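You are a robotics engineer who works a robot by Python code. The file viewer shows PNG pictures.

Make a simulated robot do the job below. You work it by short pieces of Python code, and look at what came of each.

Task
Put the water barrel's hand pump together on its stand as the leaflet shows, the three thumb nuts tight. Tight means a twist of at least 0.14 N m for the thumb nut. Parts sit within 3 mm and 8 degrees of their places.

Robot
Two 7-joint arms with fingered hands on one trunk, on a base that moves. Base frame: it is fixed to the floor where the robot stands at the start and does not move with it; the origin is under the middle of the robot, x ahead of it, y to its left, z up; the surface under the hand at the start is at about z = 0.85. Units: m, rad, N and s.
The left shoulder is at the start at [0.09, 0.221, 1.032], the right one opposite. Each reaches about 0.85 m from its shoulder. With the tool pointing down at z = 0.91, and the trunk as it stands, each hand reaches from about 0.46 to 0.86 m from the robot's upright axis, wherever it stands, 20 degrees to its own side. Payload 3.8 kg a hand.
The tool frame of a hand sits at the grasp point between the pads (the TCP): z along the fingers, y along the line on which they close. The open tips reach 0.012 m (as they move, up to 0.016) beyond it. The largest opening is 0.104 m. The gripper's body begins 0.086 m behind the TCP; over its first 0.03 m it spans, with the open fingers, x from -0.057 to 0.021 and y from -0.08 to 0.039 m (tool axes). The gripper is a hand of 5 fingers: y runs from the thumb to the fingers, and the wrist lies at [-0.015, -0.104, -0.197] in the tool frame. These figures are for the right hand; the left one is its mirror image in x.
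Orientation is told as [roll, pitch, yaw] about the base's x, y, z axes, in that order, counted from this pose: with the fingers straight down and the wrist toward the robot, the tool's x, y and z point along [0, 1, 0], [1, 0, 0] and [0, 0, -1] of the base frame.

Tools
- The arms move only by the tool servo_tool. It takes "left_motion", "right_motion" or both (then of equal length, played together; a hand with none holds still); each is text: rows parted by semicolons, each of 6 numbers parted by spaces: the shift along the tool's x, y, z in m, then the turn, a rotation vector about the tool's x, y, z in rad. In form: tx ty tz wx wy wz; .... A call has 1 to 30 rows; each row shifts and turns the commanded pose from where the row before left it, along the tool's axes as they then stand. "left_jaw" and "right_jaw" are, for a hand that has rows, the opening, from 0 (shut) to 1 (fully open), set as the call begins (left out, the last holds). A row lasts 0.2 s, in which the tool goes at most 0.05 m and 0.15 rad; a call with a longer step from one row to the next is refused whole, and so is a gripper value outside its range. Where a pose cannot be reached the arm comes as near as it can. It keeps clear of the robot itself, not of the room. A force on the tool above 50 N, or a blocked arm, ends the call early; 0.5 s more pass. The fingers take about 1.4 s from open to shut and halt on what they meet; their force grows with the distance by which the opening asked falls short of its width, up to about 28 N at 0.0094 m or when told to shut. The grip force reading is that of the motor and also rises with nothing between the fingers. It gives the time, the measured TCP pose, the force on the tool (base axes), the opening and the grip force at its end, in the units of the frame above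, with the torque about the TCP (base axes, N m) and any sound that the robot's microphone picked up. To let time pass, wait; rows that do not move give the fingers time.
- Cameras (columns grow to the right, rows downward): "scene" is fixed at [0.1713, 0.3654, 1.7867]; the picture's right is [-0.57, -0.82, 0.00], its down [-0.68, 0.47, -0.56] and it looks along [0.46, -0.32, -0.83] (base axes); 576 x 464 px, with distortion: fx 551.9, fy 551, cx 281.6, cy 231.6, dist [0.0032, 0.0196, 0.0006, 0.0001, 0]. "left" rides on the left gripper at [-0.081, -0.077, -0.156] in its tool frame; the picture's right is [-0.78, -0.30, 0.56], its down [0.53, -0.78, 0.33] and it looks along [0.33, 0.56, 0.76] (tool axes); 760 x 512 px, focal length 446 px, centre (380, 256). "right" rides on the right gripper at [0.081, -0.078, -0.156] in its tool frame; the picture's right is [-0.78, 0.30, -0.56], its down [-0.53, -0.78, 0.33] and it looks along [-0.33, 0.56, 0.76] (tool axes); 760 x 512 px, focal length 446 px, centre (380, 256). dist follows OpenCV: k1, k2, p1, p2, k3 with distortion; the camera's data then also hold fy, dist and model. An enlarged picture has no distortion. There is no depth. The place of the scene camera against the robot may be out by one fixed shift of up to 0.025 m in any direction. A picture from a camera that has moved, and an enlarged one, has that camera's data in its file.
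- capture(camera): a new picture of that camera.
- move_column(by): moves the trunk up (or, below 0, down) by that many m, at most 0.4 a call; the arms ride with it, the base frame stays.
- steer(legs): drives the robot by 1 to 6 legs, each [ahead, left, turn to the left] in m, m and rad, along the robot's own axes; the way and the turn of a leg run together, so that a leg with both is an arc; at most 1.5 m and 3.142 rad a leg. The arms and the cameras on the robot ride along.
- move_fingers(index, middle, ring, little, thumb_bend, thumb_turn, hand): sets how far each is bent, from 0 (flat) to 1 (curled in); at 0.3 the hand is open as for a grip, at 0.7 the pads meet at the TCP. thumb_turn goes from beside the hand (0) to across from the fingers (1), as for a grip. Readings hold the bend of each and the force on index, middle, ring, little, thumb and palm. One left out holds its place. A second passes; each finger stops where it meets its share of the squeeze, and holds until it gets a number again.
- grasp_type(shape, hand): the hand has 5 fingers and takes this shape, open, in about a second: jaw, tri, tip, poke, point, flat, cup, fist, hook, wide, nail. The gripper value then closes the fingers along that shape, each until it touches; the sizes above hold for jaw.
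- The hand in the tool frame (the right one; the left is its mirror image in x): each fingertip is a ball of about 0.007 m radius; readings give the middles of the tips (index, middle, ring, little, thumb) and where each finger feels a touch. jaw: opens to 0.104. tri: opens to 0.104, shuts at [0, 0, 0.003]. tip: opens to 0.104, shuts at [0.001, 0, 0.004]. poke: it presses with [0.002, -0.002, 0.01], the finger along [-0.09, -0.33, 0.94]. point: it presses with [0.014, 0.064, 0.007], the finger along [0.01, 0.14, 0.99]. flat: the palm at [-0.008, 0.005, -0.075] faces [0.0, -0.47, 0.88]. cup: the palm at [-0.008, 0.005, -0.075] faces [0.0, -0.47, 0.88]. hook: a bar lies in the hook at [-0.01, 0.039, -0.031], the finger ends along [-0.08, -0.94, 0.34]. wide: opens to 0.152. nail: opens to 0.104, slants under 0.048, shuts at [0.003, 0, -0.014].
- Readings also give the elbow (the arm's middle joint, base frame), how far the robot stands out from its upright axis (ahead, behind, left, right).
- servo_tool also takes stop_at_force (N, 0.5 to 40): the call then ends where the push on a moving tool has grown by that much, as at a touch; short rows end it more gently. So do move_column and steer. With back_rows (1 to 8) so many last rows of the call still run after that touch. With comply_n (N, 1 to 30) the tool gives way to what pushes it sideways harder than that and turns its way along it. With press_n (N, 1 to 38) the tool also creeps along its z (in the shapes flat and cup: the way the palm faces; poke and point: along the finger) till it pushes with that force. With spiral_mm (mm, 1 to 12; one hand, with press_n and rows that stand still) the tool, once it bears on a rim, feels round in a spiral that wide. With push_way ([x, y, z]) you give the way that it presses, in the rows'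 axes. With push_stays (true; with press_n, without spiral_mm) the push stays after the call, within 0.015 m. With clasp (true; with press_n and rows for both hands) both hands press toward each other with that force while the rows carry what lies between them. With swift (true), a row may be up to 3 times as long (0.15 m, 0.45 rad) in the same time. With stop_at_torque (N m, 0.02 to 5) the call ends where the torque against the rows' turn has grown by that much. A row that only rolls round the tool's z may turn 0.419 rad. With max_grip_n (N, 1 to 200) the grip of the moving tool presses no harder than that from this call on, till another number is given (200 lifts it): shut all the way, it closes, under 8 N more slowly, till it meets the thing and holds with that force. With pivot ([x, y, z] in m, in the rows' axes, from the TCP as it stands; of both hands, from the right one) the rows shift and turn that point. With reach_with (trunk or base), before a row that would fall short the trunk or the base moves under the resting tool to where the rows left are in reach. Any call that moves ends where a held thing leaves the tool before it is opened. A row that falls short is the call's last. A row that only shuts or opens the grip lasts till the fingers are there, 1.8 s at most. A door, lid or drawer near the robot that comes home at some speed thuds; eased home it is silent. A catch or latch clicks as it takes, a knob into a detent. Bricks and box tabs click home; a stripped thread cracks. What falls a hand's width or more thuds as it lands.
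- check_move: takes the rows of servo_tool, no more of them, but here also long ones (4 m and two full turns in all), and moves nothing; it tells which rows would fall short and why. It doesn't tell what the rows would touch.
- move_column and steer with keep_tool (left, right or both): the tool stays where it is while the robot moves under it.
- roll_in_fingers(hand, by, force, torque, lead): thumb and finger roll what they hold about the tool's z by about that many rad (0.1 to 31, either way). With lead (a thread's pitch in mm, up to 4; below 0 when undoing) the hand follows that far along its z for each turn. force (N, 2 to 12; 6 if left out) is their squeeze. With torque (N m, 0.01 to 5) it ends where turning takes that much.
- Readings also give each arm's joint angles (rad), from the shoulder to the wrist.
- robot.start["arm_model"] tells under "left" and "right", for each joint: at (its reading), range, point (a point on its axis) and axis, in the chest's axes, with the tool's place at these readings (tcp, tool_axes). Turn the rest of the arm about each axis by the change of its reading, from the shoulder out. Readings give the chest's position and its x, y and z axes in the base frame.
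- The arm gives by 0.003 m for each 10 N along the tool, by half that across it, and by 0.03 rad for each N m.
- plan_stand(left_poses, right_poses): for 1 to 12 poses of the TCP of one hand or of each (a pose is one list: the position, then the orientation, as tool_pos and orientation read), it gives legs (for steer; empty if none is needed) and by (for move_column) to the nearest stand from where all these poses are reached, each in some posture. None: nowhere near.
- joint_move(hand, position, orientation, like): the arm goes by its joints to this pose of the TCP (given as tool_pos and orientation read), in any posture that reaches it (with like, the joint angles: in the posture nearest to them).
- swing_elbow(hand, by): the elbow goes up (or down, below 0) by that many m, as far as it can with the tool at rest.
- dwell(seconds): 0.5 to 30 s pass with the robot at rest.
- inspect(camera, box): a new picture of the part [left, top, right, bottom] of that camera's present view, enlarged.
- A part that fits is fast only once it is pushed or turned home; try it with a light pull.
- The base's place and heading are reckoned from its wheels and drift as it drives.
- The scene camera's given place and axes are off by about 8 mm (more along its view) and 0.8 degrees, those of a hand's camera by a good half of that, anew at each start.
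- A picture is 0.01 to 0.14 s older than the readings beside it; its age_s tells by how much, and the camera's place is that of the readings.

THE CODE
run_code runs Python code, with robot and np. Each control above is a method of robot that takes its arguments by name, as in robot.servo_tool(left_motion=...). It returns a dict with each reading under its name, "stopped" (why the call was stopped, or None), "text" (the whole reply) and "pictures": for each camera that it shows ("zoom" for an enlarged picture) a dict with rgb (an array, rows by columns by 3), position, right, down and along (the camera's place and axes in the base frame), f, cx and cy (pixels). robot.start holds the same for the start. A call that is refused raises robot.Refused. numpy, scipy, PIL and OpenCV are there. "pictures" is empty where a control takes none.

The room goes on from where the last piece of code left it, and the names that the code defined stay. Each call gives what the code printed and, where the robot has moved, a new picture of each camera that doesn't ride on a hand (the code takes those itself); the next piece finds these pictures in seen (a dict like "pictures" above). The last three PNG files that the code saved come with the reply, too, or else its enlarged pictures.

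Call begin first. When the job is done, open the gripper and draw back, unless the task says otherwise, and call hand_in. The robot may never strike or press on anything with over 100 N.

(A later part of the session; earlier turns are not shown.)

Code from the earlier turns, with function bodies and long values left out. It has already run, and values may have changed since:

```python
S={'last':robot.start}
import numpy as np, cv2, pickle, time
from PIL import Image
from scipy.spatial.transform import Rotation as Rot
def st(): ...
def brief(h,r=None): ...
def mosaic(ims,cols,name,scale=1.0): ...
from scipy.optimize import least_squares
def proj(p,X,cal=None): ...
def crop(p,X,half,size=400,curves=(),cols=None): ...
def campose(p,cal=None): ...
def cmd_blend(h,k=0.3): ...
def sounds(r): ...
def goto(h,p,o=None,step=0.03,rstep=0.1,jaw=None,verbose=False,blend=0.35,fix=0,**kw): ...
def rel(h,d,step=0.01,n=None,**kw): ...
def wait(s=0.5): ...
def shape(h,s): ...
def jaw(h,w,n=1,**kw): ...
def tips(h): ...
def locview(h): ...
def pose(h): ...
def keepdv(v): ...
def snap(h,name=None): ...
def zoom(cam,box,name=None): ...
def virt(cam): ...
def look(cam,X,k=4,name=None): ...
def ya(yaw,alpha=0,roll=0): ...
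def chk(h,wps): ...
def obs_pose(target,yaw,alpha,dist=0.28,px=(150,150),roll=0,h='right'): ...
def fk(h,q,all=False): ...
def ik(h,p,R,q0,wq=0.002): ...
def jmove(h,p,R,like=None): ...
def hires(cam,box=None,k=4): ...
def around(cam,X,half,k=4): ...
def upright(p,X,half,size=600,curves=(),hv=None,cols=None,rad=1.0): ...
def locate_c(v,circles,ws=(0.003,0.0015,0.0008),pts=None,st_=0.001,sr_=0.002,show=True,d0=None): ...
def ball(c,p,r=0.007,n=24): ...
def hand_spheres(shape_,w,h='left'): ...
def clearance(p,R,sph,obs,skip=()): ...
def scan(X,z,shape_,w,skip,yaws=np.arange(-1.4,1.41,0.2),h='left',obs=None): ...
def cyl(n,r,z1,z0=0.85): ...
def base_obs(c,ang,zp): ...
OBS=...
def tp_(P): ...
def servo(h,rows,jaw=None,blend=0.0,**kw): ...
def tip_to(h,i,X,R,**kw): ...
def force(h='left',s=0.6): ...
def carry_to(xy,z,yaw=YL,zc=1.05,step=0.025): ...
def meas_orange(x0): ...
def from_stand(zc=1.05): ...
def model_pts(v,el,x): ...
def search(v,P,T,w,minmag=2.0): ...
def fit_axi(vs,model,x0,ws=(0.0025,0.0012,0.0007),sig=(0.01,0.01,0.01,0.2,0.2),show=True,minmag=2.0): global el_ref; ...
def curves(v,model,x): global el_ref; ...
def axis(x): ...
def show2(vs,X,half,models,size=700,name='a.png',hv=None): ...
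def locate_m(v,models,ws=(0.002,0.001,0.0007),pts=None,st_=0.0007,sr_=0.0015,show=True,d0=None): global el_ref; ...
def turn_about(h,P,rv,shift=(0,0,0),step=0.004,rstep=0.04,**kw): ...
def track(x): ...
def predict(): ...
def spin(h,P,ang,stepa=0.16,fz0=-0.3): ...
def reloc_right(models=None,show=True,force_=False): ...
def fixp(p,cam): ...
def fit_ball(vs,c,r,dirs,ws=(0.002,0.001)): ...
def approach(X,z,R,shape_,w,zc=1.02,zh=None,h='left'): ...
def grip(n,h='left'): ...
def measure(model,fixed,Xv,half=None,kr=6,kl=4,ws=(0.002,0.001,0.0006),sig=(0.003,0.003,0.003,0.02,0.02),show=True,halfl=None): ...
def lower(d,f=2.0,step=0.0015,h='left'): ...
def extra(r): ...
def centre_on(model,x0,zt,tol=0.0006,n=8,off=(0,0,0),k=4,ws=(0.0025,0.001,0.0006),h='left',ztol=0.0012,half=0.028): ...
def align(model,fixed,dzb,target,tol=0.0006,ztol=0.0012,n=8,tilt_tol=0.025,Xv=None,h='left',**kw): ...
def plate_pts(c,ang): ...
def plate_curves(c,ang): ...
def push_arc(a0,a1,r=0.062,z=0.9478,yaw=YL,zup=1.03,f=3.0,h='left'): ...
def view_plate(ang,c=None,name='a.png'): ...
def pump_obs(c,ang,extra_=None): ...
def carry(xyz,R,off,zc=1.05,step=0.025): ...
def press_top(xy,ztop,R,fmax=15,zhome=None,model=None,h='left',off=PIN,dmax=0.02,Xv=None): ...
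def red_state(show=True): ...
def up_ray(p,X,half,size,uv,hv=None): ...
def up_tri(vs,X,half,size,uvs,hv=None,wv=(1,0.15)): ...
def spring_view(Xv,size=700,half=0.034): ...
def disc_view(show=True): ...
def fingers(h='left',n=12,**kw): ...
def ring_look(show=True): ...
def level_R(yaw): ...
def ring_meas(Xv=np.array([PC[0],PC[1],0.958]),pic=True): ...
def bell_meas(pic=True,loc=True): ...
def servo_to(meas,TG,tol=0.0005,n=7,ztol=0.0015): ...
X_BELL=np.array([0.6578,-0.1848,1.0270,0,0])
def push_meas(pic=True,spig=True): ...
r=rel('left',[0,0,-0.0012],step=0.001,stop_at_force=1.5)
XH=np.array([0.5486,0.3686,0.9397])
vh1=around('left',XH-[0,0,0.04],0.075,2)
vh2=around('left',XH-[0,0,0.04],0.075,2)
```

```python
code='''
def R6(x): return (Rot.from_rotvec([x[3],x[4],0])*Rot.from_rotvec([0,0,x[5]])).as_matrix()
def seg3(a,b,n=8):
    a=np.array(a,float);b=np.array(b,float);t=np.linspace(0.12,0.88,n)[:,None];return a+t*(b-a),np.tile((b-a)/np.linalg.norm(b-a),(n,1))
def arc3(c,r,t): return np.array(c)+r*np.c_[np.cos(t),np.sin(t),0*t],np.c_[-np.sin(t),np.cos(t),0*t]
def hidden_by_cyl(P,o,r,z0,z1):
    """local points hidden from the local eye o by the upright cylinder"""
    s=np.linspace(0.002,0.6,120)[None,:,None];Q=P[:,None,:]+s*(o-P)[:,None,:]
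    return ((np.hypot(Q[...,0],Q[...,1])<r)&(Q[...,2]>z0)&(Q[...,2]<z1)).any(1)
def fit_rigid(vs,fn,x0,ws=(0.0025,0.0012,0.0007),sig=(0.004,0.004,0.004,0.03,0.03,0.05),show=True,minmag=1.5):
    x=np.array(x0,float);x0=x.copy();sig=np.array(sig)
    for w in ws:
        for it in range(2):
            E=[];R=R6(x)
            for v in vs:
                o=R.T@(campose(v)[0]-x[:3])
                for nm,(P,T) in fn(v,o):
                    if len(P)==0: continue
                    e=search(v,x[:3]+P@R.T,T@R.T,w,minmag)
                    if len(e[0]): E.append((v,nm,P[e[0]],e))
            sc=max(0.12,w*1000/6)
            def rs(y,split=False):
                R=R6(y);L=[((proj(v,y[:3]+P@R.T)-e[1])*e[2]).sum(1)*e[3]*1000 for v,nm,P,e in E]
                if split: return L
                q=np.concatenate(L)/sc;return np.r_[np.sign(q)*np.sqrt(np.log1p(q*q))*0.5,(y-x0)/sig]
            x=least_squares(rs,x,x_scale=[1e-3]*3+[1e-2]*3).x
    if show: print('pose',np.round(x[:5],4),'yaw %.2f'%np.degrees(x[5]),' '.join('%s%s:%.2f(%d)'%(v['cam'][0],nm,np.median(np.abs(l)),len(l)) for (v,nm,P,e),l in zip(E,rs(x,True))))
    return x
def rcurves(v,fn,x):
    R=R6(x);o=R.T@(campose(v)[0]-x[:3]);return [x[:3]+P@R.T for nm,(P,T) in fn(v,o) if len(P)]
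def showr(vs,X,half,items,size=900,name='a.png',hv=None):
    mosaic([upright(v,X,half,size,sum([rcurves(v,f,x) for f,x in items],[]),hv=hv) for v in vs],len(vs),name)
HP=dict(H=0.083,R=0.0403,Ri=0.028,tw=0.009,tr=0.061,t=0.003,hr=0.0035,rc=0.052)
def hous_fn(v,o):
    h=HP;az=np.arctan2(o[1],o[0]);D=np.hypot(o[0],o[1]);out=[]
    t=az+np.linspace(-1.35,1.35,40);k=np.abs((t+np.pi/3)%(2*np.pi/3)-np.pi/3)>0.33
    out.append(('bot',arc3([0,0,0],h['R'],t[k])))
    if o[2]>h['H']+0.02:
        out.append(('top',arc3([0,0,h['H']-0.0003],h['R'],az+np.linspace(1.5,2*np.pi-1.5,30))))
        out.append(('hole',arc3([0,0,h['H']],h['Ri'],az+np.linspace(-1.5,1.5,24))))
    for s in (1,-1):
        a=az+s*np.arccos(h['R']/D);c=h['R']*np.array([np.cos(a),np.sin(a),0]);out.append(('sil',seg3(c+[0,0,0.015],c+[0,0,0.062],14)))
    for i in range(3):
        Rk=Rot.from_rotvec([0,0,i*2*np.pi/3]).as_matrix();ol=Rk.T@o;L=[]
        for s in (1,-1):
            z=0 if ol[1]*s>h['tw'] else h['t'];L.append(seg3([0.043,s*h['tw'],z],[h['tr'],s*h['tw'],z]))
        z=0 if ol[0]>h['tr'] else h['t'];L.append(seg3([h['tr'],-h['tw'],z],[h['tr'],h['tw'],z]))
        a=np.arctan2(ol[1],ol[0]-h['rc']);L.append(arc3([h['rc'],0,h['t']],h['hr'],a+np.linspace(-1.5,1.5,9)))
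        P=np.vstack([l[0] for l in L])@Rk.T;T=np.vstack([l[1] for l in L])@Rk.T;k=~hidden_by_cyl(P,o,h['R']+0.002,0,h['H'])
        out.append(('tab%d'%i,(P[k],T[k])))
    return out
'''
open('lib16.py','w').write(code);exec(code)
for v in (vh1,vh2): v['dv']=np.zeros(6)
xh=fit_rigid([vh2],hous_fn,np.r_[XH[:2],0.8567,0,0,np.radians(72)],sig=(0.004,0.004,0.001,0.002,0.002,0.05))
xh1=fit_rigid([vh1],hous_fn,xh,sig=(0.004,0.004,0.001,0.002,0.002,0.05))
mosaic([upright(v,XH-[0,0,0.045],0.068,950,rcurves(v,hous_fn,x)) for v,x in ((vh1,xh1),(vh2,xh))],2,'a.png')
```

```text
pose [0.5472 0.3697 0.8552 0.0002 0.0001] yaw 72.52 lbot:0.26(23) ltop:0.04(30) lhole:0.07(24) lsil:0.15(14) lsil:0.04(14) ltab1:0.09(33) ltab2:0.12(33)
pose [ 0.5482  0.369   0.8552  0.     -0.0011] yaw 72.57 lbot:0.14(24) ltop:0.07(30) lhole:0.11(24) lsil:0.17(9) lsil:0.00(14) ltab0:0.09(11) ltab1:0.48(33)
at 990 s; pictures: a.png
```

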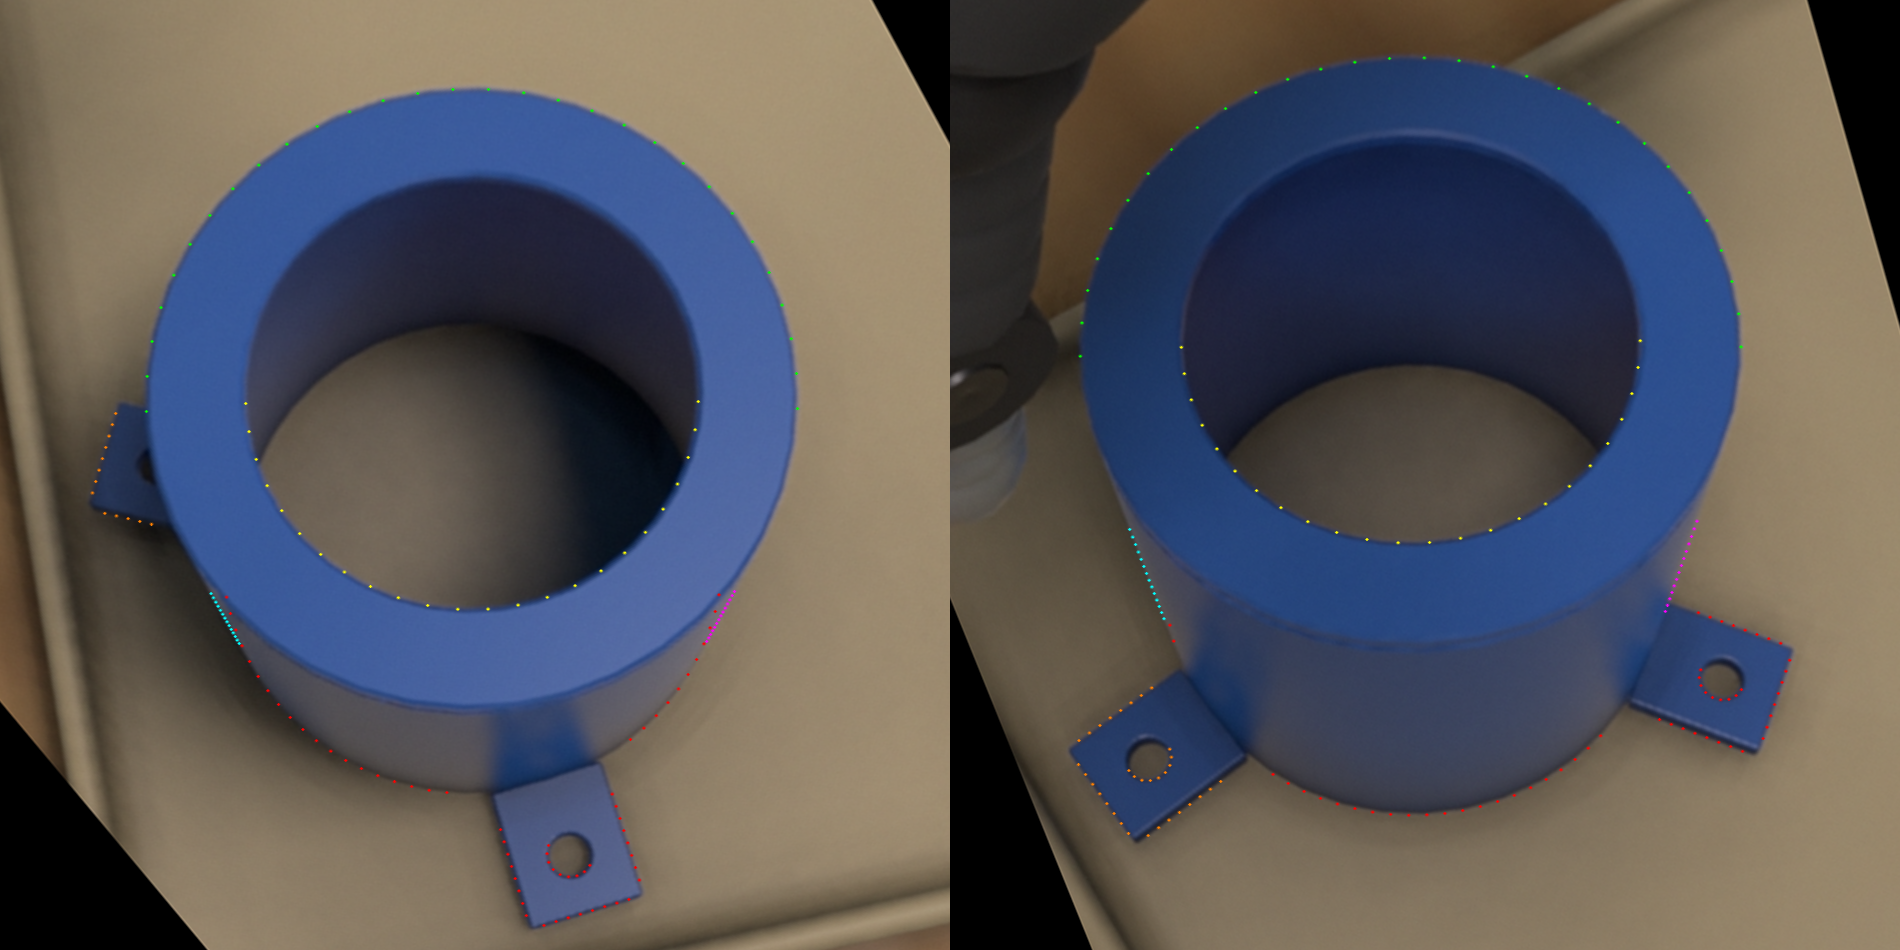

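```python
jaw('left',0.102);wait();print(st()['left_width'])
M_HT=[('c',0.0403,-0.0003,('far',0.0),''),('c',0.028,0.0,('near',0.0),'')]
goto('left',[XH[0],XH[1],0.957],step=0.008);wait();cmd_blend('left',0.4)
xt=centre_on(M_HT,np.r_[xh[:2],0.9392,0,0],0.955,off=(0,0.0004,0),k=2,half=0.07,tol=0.0012,n=4)
lower(0.020,f=2,step=0.004)
xt=centre_on(M_HT,np.r_[xh[:2],0.9392,0,0],0.9335,off=(0,0.0004,0),k=2,half=0.07,tol=0.0012,n=3)
grip(8)
r=rel('left',[0,0,0.016],step=0.002,stop_at_force=5);print(force(),brief('left'))
p,R=pose('left');T=np.array(st()['left_fingertips']);oy=(T[4,1]+(T[0,1]+T[1,1])/2+0.001)/2
v=around('left',p-[0,0,0.04],0.075,2);v['dv']=np.zeros(6)
x=fit_rigid([v],hous_fn,np.r_[p+R@[0,oy,0.0775],0,0,xh[5]],ws=(0.004,0.002,0.001,0.0007),sig=(0.004,0.004,0.001,0.03,0.03,0.05))
def track6(x,h='left'):
    p,R=pose(h);S['h6']=(R.T@(x[:3]-p),R.T@R6(x))
def predict6(h='left'):
    p,R=pose(h);t,Q=S['h6'];M=R@Q;a=M[:,2];tx,ty=-a[1],a[0];N=Rot.from_rotvec([tx,ty,0]).as_matrix().T@M
    return np.r_[p+R@t,tx,ty,np.arctan2(N[1,0],N[0,0])]
track6(x);print(S['h6'][0])
showr([v],p-[0,0,0.04],0.075,[(hous_fn,x)])
```

```text
0.0979
pose [ 0.5477  0.3685  0.9389 -0.0001  0.0001] lc81:0.05(19) lc56:0.05(30)
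[-0.7 -1.1 -1.3] [ 0.4  3.1 -0.4] [ 0.4  0.7 -0.3] 
lowered 20.8 mm free F [0.29 0.23 0.05] w 0.0979 [0.0, 0.0, 0.0, 0.0, 0.0, 0.0]
pose [0.5491 0.3699 0.9391 0.0001 0.0001] lc81:0.08(17) lc56:0.06(30)
[-0.6  0.2 -1.1] 
left pos [0.5514 0.3679 0.9345] rpy [-0.001 -0.001  0.297] F [0.5, -0.2, -0.3] T [0.02, -0.02, 0.01] w 0.0782 grip 8.7 ff [0.6, 5.5, 0.0, 0.0, 6.2, 0.0] stop=None tips [[-7.7, 50.9, 4.7], [8.7, 48.0, 3.9], [0.4, -40.0, 2.9]] F [-0.06, -0.24, 0.17]
[-0.13  0.19 -0.6 ] left pos [0.551  0.3679 0.9505] rpy [-0.001  0.001  0.297] F [0.3, 0.2, -1.5] T [0.0, 0.01, 0.02] w 0.0793 grip 7.9 ff [1.1, 5.2, 0.0, 0.0, 6.2, 0.1] stop=None
pose [ 0.5511  0.3724  0.8735 -0.0084  0.0191] yaw 72.67 lbot:0.28(9) ltop:0.30(7) lhole:0.10(5) lsil:0.27(4) lsil:0.34(4) ltab1:0.19(17) ltab2:0.18(3)
[0.0021 0.003  0.077 ]
at 1003 s; pictures: scene, a.png
```

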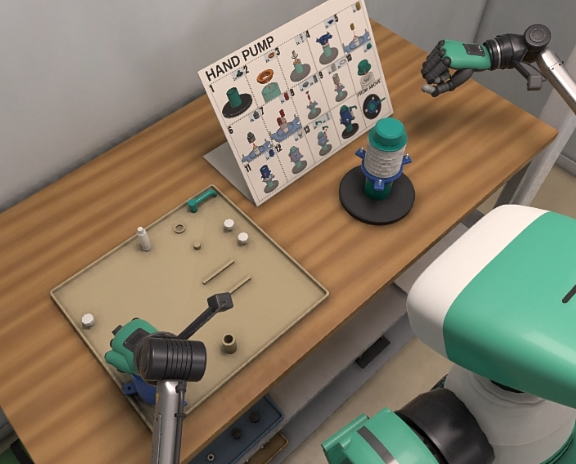

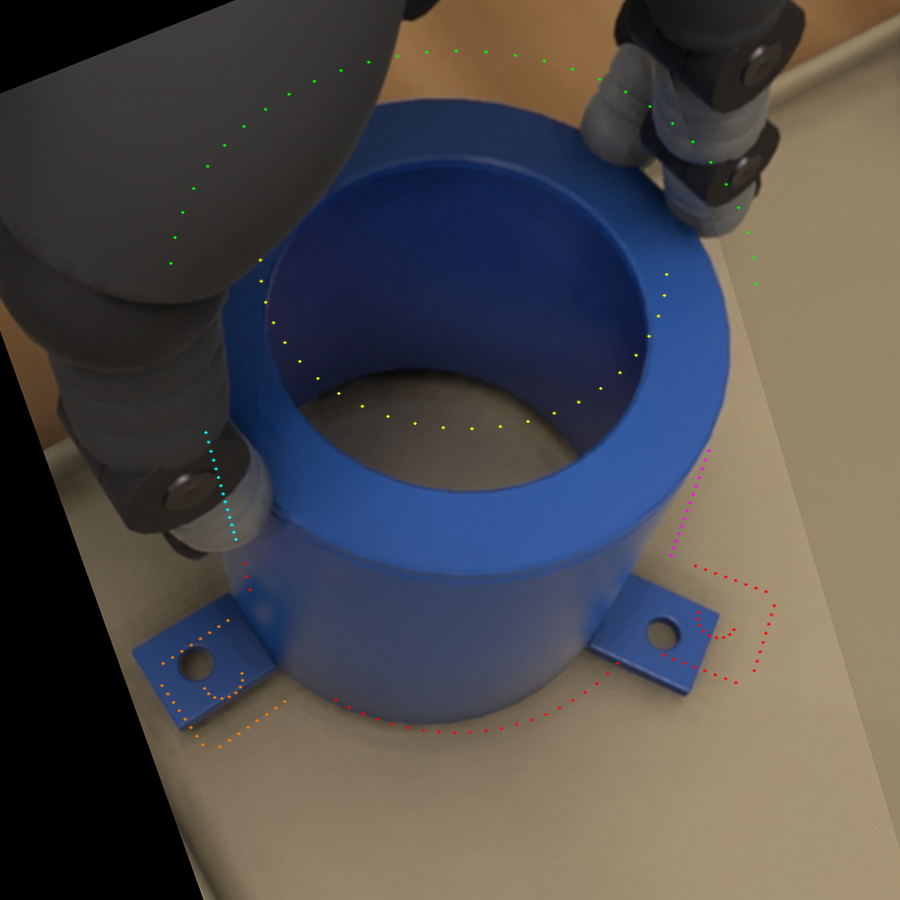

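```python
Xc=p-[0,0,0.04]
obs2=[([0.052*np.cos(2*np.pi/3),0.052*np.sin(2*np.pi/3),0.003],(196,663)),([0.052*np.cos(4*np.pi/3),0.052*np.sin(4*np.pi/3),0.003],(663,633)),([0,0,0.083],(458,318))]
def rs(y):
    L=[]
    for Pl,uv in obs2:
        o,d,_=up_ray(v,Xc,0.075,900,uv);w=y[:3]+R6(y)@np.array(Pl)-o;L+=list(w-d*(w@d))
    return np.r_[np.array(L)*1000,(y-x)*[10,10,10,0.5,0.5,0.5]]
y=least_squares(rs,x,x_scale=[1e-3]*3+[1e-2]*3).x;print(y)
y=fit_rigid([v],hous_fn,y,ws=(0.004,0.002,0.001,0.0007),sig=(0.006,0.006,0.006,0.1,0.1,0.1))
showr([v],Xc,0.075,[(hous_fn,y)])
t=np.linspace(0,2*np.pi,60);Pl=np.vstack([arc3([0,0,0],0.0403,t)[0]]+[[[0.061*np.cos(a+s*0.146),0.061*np.sin(a+s*0.146),0]] for a in (0,2.094,4.189) for s in (1,-1)])
W=y[:3]+Pl@R6(y).T;print('lowest',W[W[:,2].argmin()])
print('tips in housing frame',np.round((tips('left')[[0,1,4]]-y[:3])@R6(y)*1000,1))
```

```text
[0.5479 0.3804 0.8622 0.109  0.0392 1.2284]
pose [0.5479 0.3807 0.8613 0.1015 0.0462] yaw 70.50 lbot:0.15(24) ltop:0.05(18) lhole:0.06(24) lsil:0.07(14) lsil:0.58(3) ltab1:0.14(26) ltab2:0.12(31)
lowest [0.5802 0.3294 0.8546]
tips in housing frame [[ 19.5 -42.3  85.1]
 [ 32.4 -30.9  85.3]
 [-26.8  34.3  86.4]]
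at 1003 s; pictures: a.png
```

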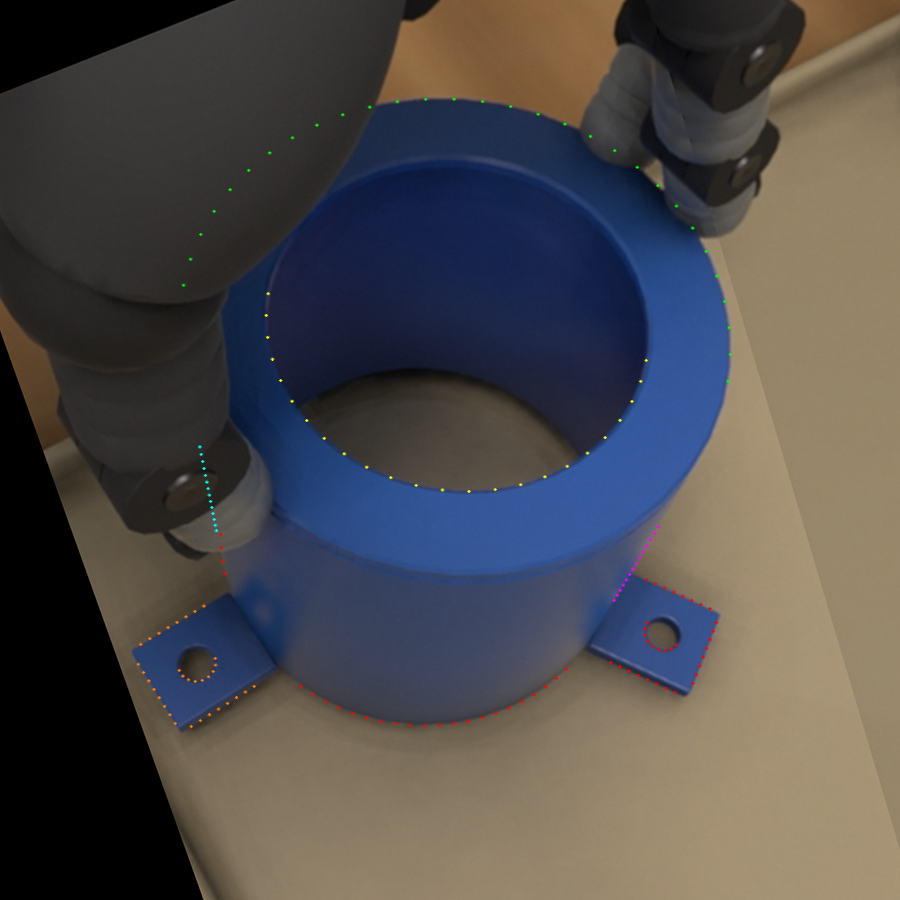

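```python
r=rel('left',[-0.003,0.007,-0.0058],step=0.0015,stop_at_force=2);print(force(),brief('left'))
v=around('left',p-[0,0,0.04],0.075,2);v['dv']=np.zeros(6)
y=fit_rigid([v],hous_fn,np.r_[0.548,0.380,0.8562,0.01,0.005,y[5]],ws=(0.004,0.002,0.001,0.0007),sig=(0.006,0.006,0.002,0.05,0.05,0.1))
showr([v],Xc,0.075,[(hous_fn,y)]);print(np.round(np.array(st()['left_fingertips'])*1000,1),st()['left_touch'])
```

```text
[0.06 0.13 1.  ] left pos [0.55   0.3694 0.9496] rpy [ 0.006 -0.003  0.295] F [0.0, 0.5, 0.4] T [0.03, -0.05, -0.03] w 0.0794 grip 7.9 ff [0.2, 6.3, 0.1, 0.0, 6.1, 0.1] stop=None
pose [0.5484 0.3804 0.8628 0.089  0.0355] yaw 70.59 lbot:0.11(22) ltop:0.07(19) lhole:0.05(24) lsil:0.06(14) lsil:0.41(6) ltab1:0.13(25) ltab2:0.11(33)
[[ -8.9  50.2   5.9]
 [  8.3  47.1   3.8]
 [ 24.8  -4.2 -65.6]
 [ 36.7  -5.6 -71.1]
 [ -1.2 -41.1   2.5]] [None, [0.0082, 0.0412, 0.0052], None, None, [0.0002, -0.0347, 0.0035]]
at 1005 s; pictures: scene, a.png
```

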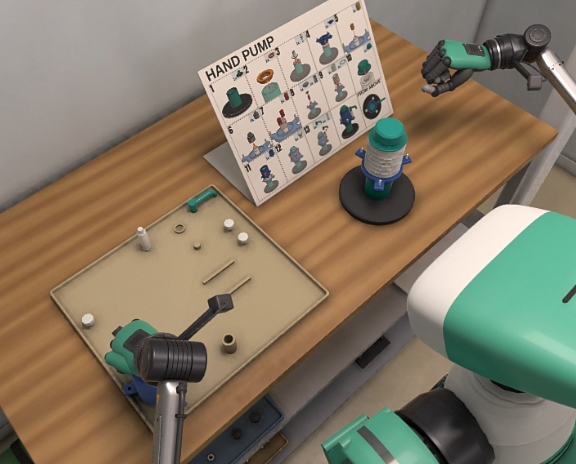

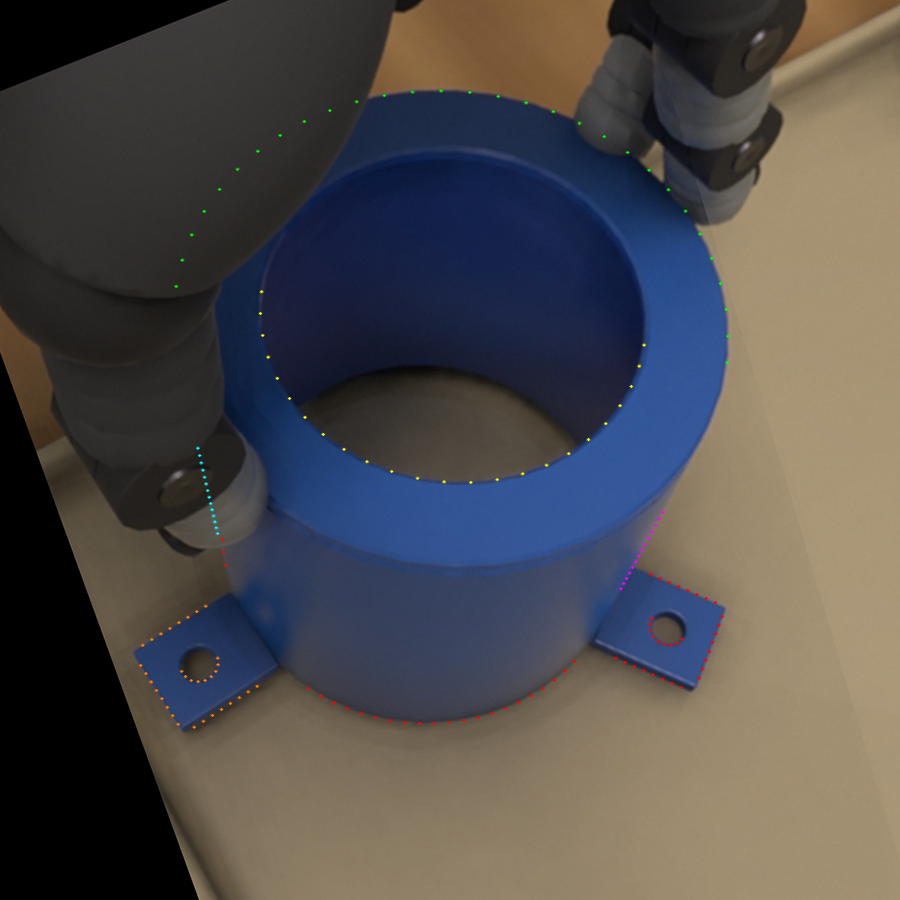

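```python
for i in range(2):
    r=rel('left',[-0.0012,0.0035,-0.0022],step=0.001);print(force(),brief('left'),st()['left_touch'])
v=around('left',p-[0,0,0.04],0.075,2);v['dv']=np.zeros(6)
y=fit_rigid([v],hous_fn,np.r_[0.548,0.380,0.8572,0.015,0.005,y[5]],ws=(0.004,0.002,0.001,0.0007),sig=(0.006,0.006,0.002,0.05,0.05,0.1))
showr([v],Xc,0.075,[(hous_fn,y)])
```

```text
[-0.21 -1.46  2.82] left pos [0.5496 0.3711 0.9493] rpy [ 0.006 -0.005  0.295] F [-0.6, -0.8, 2.8] T [0.02, -0.09, -0.03] w 0.0793 grip 8.5 ff [0.5, 6.5, 0.0, 0.0, 6.5, 0.1] stop=None [[-0.0061, 0.0444, 0.0055], [0.0079, 0.0422, 0.0043], None, None, [-0.0002, -0.0351, 0.004]]
[ 0.07 -0.89  3.69] left pos [0.5466 0.3755 0.948 ] rpy [ 0.006 -0.006  0.294] F [0.2, -1.5, 3.5] T [0.04, -0.1, -0.01] w 0.0757 grip 8.2 ff [0.2, 6.8, 0.0, 0.1, 6.2, 0.1] stop=None [None, [0.009, 0.0418, 0.0045], None, None, [0.0009, -0.0359, 0.0041]]
pose [0.5465 0.3822 0.8598 0.0325 0.0233] yaw 71.06 lbot:0.16(11) ltop:0.25(9) lhole:0.09(24) lsil:0.17(3) lsil:0.13(5) ltab1:0.24(20) ltab2:0.33(13)
at 1009 s; pictures: scene, a.png
```

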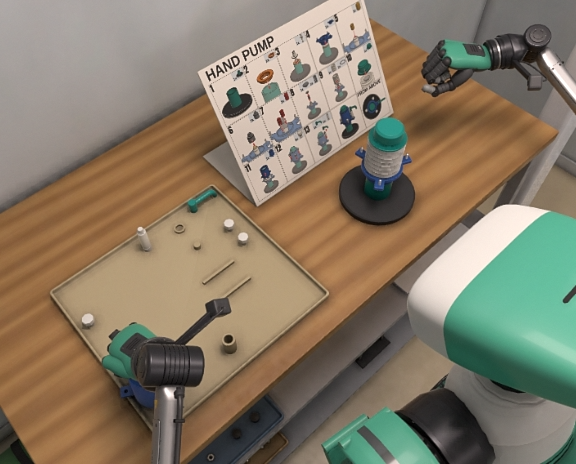

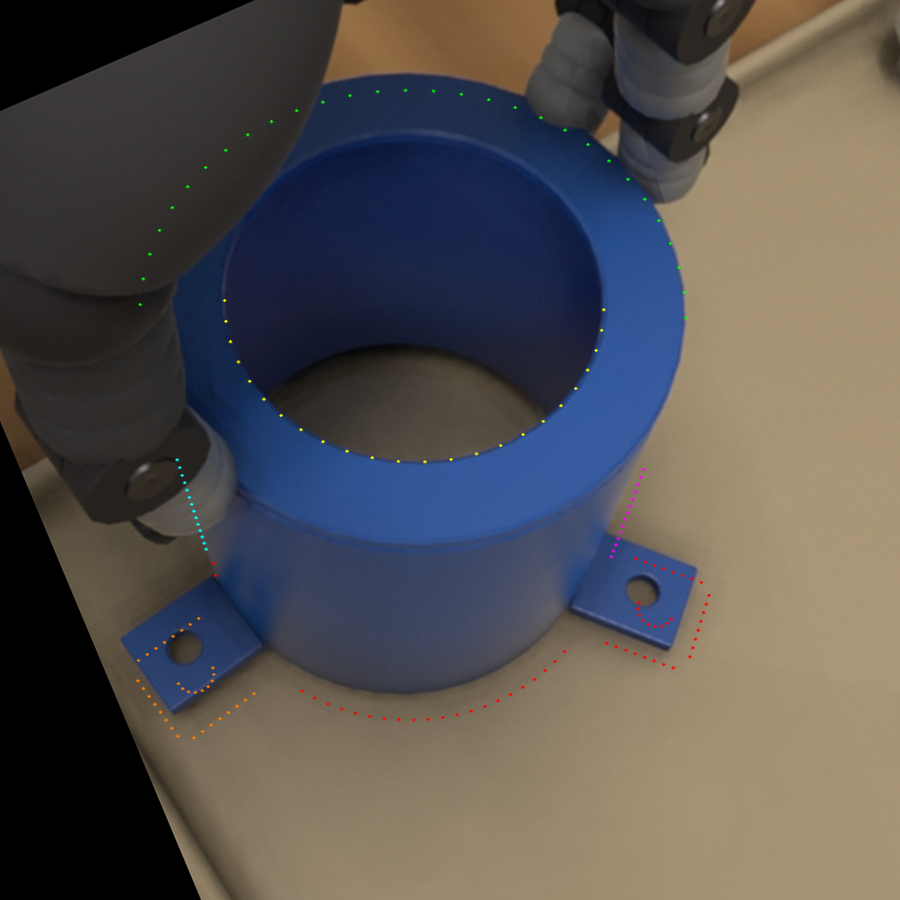

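```python
def manual_fit(v,Xc,half,size,obs2,x):
    def rs(y):
        L=[]
        for Pl,uv in obs2:
            o,d,_=up_ray(v,Xc,half,size,uv);w=y[:3]+R6(y)@np.array(Pl)-o;L+=list(w-d*(w@d))
        return np.r_[np.array(L)*1000,(y-x)*[10,10,10,0.5,0.5,0.5]]
    return least_squares(rs,x,x_scale=[1e-3]*3+[1e-2]*3).x
HOLE=[[0.052*np.cos(k*2*np.pi/3),0.052*np.sin(k*2*np.pi/3),0.003] for k in range(3)]
y=manual_fit(v,Xc,0.075,900,[(HOLE[1],(185,646)),(HOLE[2],(643,591)),([0,0,0.083],(414,292))],y);print(y)
y=fit_rigid([v],hous_fn,y,ws=(0.004,0.002,0.001,0.0007),sig=(0.006,0.006,0.006,0.1,0.1,0.1))
showr([v],Xc,0.075,[(hous_fn,y)])
W=y[:3]+Pl[-6:]@R6(y).T;print(np.round(W,4))
RIM=np.array(OBS['rim'])
for w in W: d=np.hypot(RIM[:,0]-w[0],RIM[:,1]-w[1]);print(np.round(d.min()*1000,1),RIM[d.argmin()])
vs_=around('scene',[0.548,0.40,0.88],0.09,6);Image.fromarray(crop(vs_,[0.548,0.40,0.88],0.09,800)).save('b.png')
```

```text
[0.5473 0.3874 0.8619 0.104  0.0082 1.2232]
pose [0.5471 0.3877 0.8614 0.0967 0.0157] yaw 70.28 lbot:0.12(23) ltop:0.03(18) lhole:0.05(24) lsil:0.14(14) lsil:0.19(4) ltab1:0.14(25) ltab2:0.07(32)
[[0.5592 0.4472 0.867 ]
 [0.5759 0.4413 0.8662]
 [0.4893 0.3682 0.8605]
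 [0.4861 0.3856 0.8622]
 [0.5929 0.3476 0.8568]
 [0.5793 0.3362 0.8559]]
11.7 [0.5616 0.4357 0.0027 0.85   0.866 ]
3.6 [0.5762 0.4377 0.0027 0.85   0.866 ]
13.3 [0.4762 0.366  0.0027 0.85   0.866 ]
12.7 [0.4735 0.385  0.0027 0.85   0.866 ]
91.5 [0.5791 0.4381 0.0027 0.85   0.866 ]
97.9 [0.4825 0.3217 0.0027 0.85   0.866 ]
at 1009 s; pictures: a.png, b.png
```

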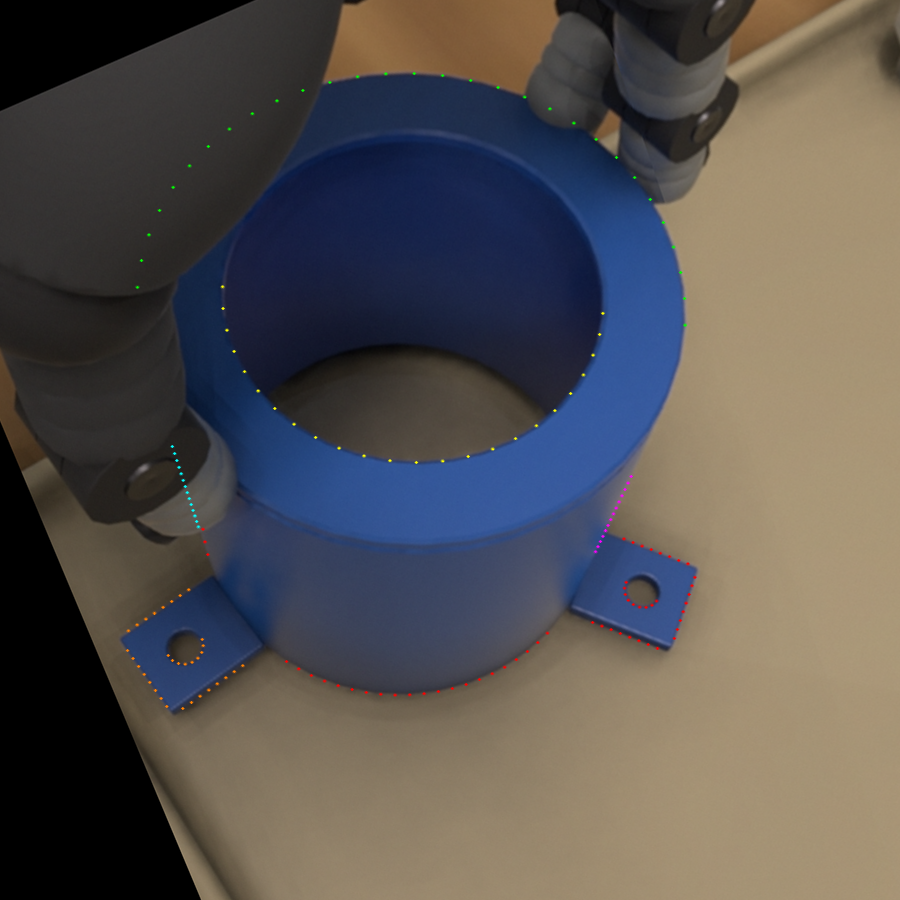

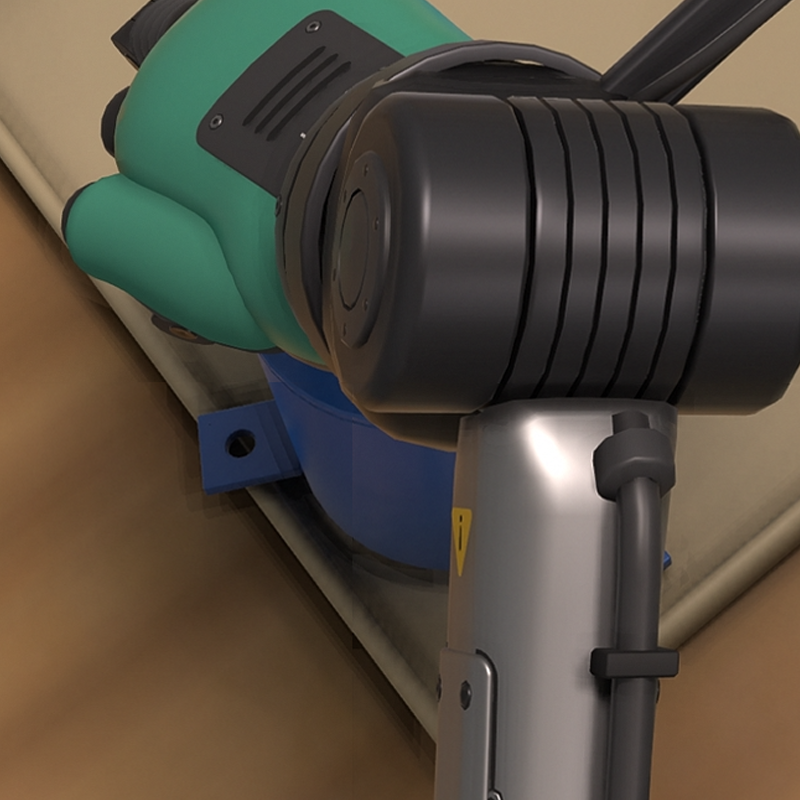

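```python
rel('left',[0,0,0.001],step=0.001);print(force())
jaw('left',0.104);wait(1.0);print(brief('left'),np.round(np.array(st()['left_fingertips'])*1000,1).tolist())
p,R=pose('left');Xc=p-[0,0,0.04]
v=around('left',Xc,0.075,2);v['dv']=np.zeros(6)
y2=fit_rigid([v],hous_fn,np.r_[y[:2],0.8595,0.105,-0.03,y[5]],ws=(0.005,0.003,0.0015,0.0007),sig=(0.006,0.006,0.003,0.1,0.1,0.1))
showr([v],Xc,0.075,[(hous_fn,y2)])
print('tips in housing frame',np.round((tips('left')[[0,1,4]]-y2[:3])@R6(y2)*1000,1))
```

```text
[-0.27 -1.13  3.21]
left pos [0.5471 0.3765 0.9469] rpy [ 0.006 -0.004  0.294] F [0.2, -0.3, 0.7] T [0.0, 0.04, -0.02] w 0.0989 grip 0.1 ff [0.0, 0.0, 0.0, 0.0, 0.0, 0.0] stop=None [[-9.1, 57.9, 2.7], [9.1, 59.4, 4.1], [25.4, -6.7, -56.1], [36.2, -8.2, -62.6], [0.5, -59.5, 1.2]]
pose [ 0.5466  0.3873  0.86    0.1115 -0.0401] yaw 70.10 lbot:0.15(20) ltop:0.04(17) lhole:0.08(24) lsil:0.06(14) lsil:0.01(14) ltab1:0.09(31) ltab2:0.14(25)
tips in housing frame [[ 28.2 -53.4  81.6]
 [ 43.4 -43.6  78.5]
 [-34.1  46.3  90.1]]
at 1017 s; pictures: scene, a.png
```

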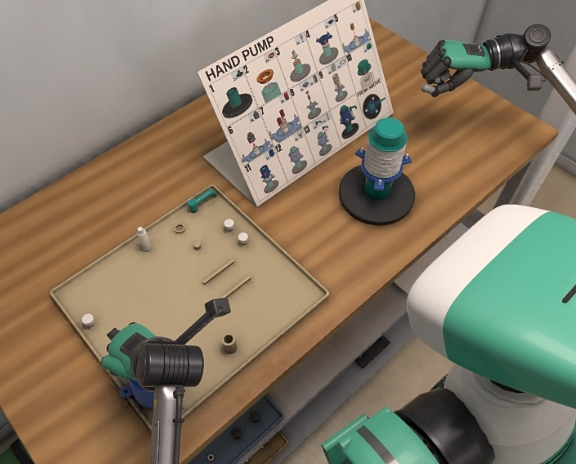

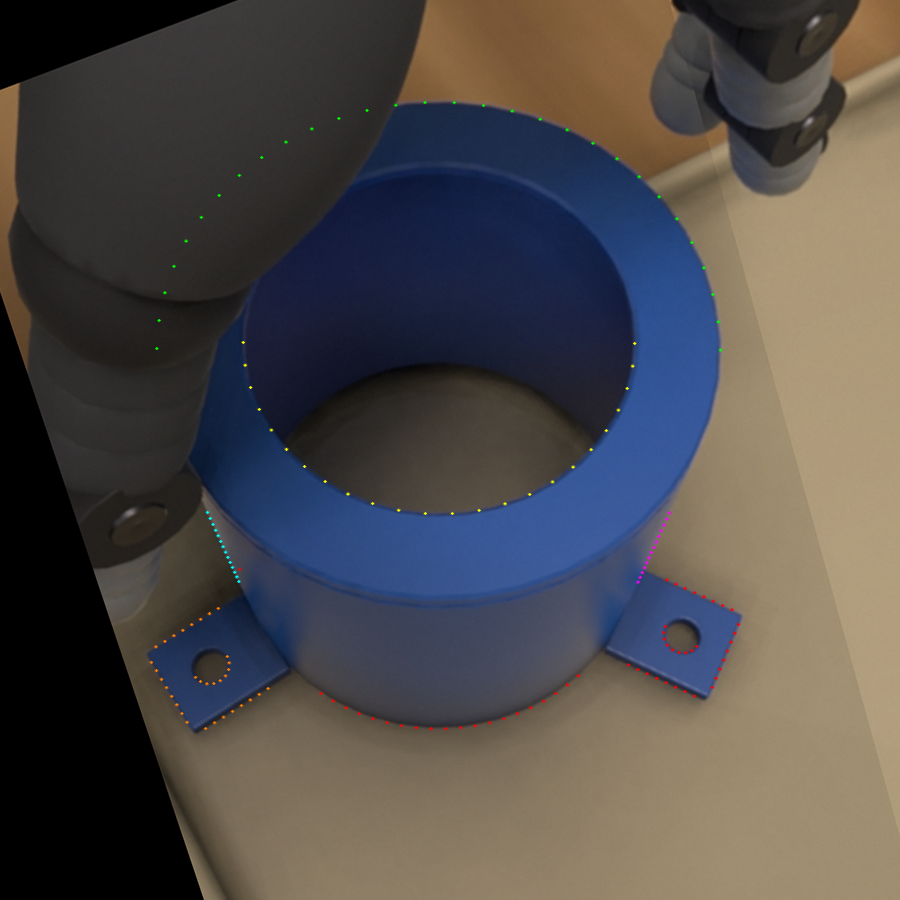

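```python
def hous_look(x0,show=True,ws=(0.003,0.0015,0.0007)):
    p,R=pose('left');Xc=p+R@[0,0,0.04];v=around('left',Xc,0.075,2);v['dv']=np.zeros(6)
    x=fit_rigid([v],hous_fn,x0,ws=ws,sig=(0.004,0.004,0.002,0.05,0.05,0.05),show=show);track6(x)
    topc=R.T@(x[:3]+R6(x)@[0,0,0.083]-p);print('top centre in tool mm',np.round(topc*1000,1),'axis',np.round(S['h6'][1][:,2],3),'bottom z %.4f'%x[2],st()['left_finger forces'])
    showr([v],Xc,0.075,[(hous_fn,x)]);return x,topc
a=R6(y2)[:,2];zt_=-a;yt_=np.array([np.cos(0.28),np.sin(0.28),0]);yt_-=zt_*(yt_@zt_);yt_/=np.linalg.norm(yt_);RG=np.c_[np.cross(yt_,zt_),yt_,zt_]
top_=y2[:3]+a*0.083+[0,0,0.001]
goto('left',top_+a*0.004,RG,step=0.003,rstep=0.03);wait();cmd_blend('left',0.3)
goto('left',top_-a*0.0095,RG,step=0.003,stop_at_force=2);wait()
y2,tc=hous_look(y2)
for i in range(3):
    e=tc-[-0.0005,0.0,-0.0085]
    if np.abs(e).max()<0.001: break
    rel('left',pose('left')[1]@e*0.8);wait();y2,tc=hous_look(y2,False)
jaw('left',0.090);wait();print(np.round(np.array(st()['left_fingertips'])*1000,1).tolist());y2,tc=hous_look(y2,False)
```

```text
pose [ 0.5464  0.388   0.8612  0.1122 -0.041 ] yaw 70.01 lbot:0.16(23) ltop:0.07(17) lhole:0.04(22) lsil:0.19(14) lsil:0.03(14) ltab1:0.09(33) ltab2:0.17(33)
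top centre in tool mm [ 0.3  0.3 -9.3] axis [ 0.003 -0.005 -1.   ] bottom z 0.8612 [0.0, 0.0, 0.0, 0.0, 0.0, 0.0]
[[-9.4, 52.7, 4.1], [9.0, 51.8, 3.9], [25.0, -6.9, -55.5], [36.0, -8.2, -62.0], [-0.1, -54.1, 2.9]]
top centre in tool mm [ 0.4  1.1 -9.3] axis [ 0.003 -0.005 -1.   ] bottom z 0.8613 [0.0, 0.0, 0.0, 0.1, 0.0, 0.0]
at 1023 s; pictures: scene, a.png
```

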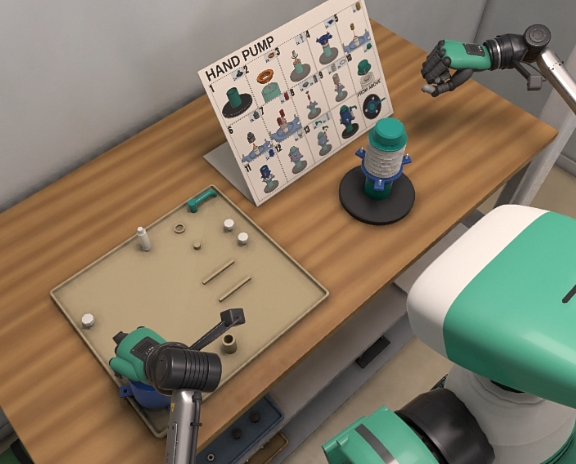

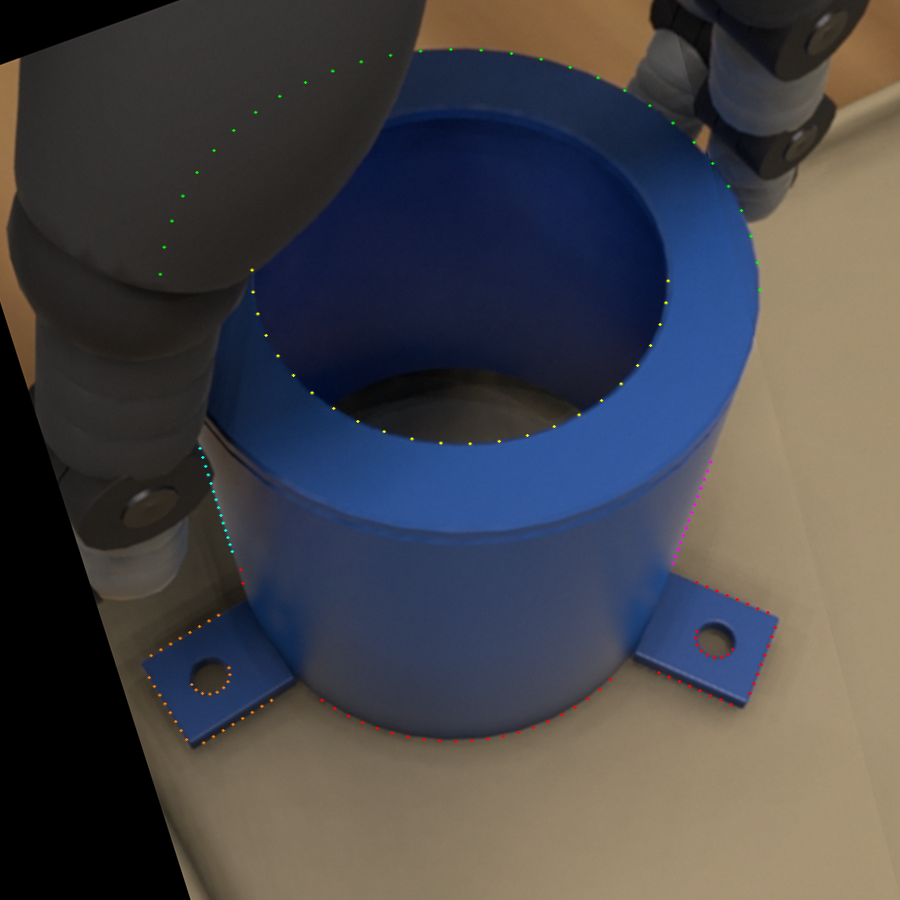

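```python
grip(7);print(st()['left_touch'],st()['left_bend']);y2,tc=hous_look(y2)
wait(2.0);print(np.round(np.array(st()['left_fingertips'])[[0,1,4]]*1000,1).tolist(),st()['left_touch'],st()['left_mean force']);y2,tc=hous_look(y2,False)
```

```text
left pos [0.5452 0.3778 0.9343] rpy [ 0.1   -0.064  0.266] F [-1.3, 0.2, -0.6] T [0.0, 0.02, 0.01] w 0.0751 grip 6.9 ff [3.7, 3.1, 0.0, 0.0, 6.7, 0.0] stop=None tips [[-9.7, 45.1, 3.9], [9.2, 45.3, 3.9], [0.3, -44.2, 3.1]] F [0.04, 0.28, -0.17]
[[-0.0073, 0.0393, 0.004], [0.0091, 0.04, 0.0034], None, None, [0.0, -0.0389, 0.0035]] [0.41, 0.41, 1.0, 1.0, 0.42, 0.99]
pose [ 0.5465  0.3883  0.8613  0.1121 -0.0433] yaw 69.65 lbot:0.18(22) ltop:0.08(16) lhole:0.05(24) lsil:0.13(14) lsil:0.12(4) ltab1:0.10(33) ltab2:0.14(33)
top centre in tool mm [ 0.6  0.3 -9.3] axis [ 0.003 -0.008 -1.   ] bottom z 0.8613 [3.7, 3.1, 0.0, 0.0, 6.7, 0.0]
[[-9.7, 45.1, 3.9], [9.2, 45.3, 3.9], [0.3, -44.2, 3.1]] [[-0.0066, 0.04, 0.0041], [0.0093, 0.0395, 0.0041], None, None, [-0.0001, -0.0394, 0.0035]] [-0.09, 0.26, 0.05]
top centre in tool mm [ 0.6  0.3 -9.4] axis [ 0.004 -0.008 -1.   ] bottom z 0.8613 [3.7, 3.1, 0.1, 0.0, 6.8, 0.0]
at 1028 s; pictures: scene, a.png
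```

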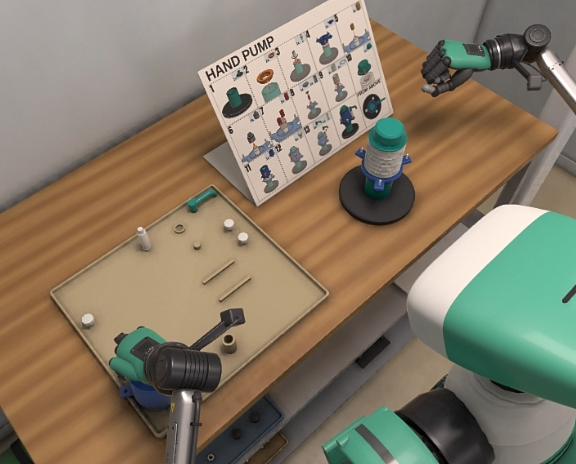

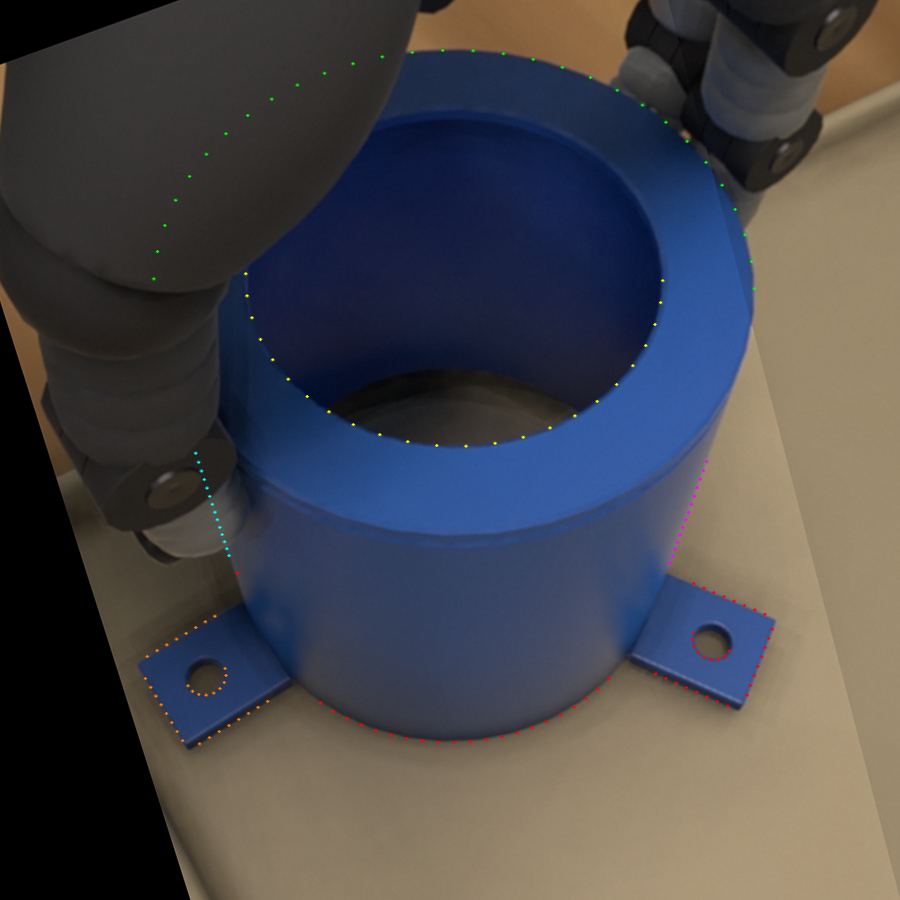

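```python
rel('left',[0,0,0.005],step=0.002);print(force());y2,tc=hous_look(predict6(),False)
wait(2.0);y2,tc=hous_look(predict6(),False);print(force())
```

```text
[ 0.33  0.28 -0.55]
top centre in tool mm [ 0.1 -2.3 -7.8] axis [ 0.013 -0.008 -1.   ] bottom z 0.8648 [3.7, 2.9, 0.0, 0.0, 6.7, 0.0]
top centre in tool mm [ 0.  -2.2 -7.9] axis [ 0.013 -0.008 -1.   ] bottom z 0.8648 [3.7, 2.9, 0.0, 0.0, 6.7, 0.1]
[-0.13 -0.06 -0.56]
at 1032 s; pictures: scene, a.png
```

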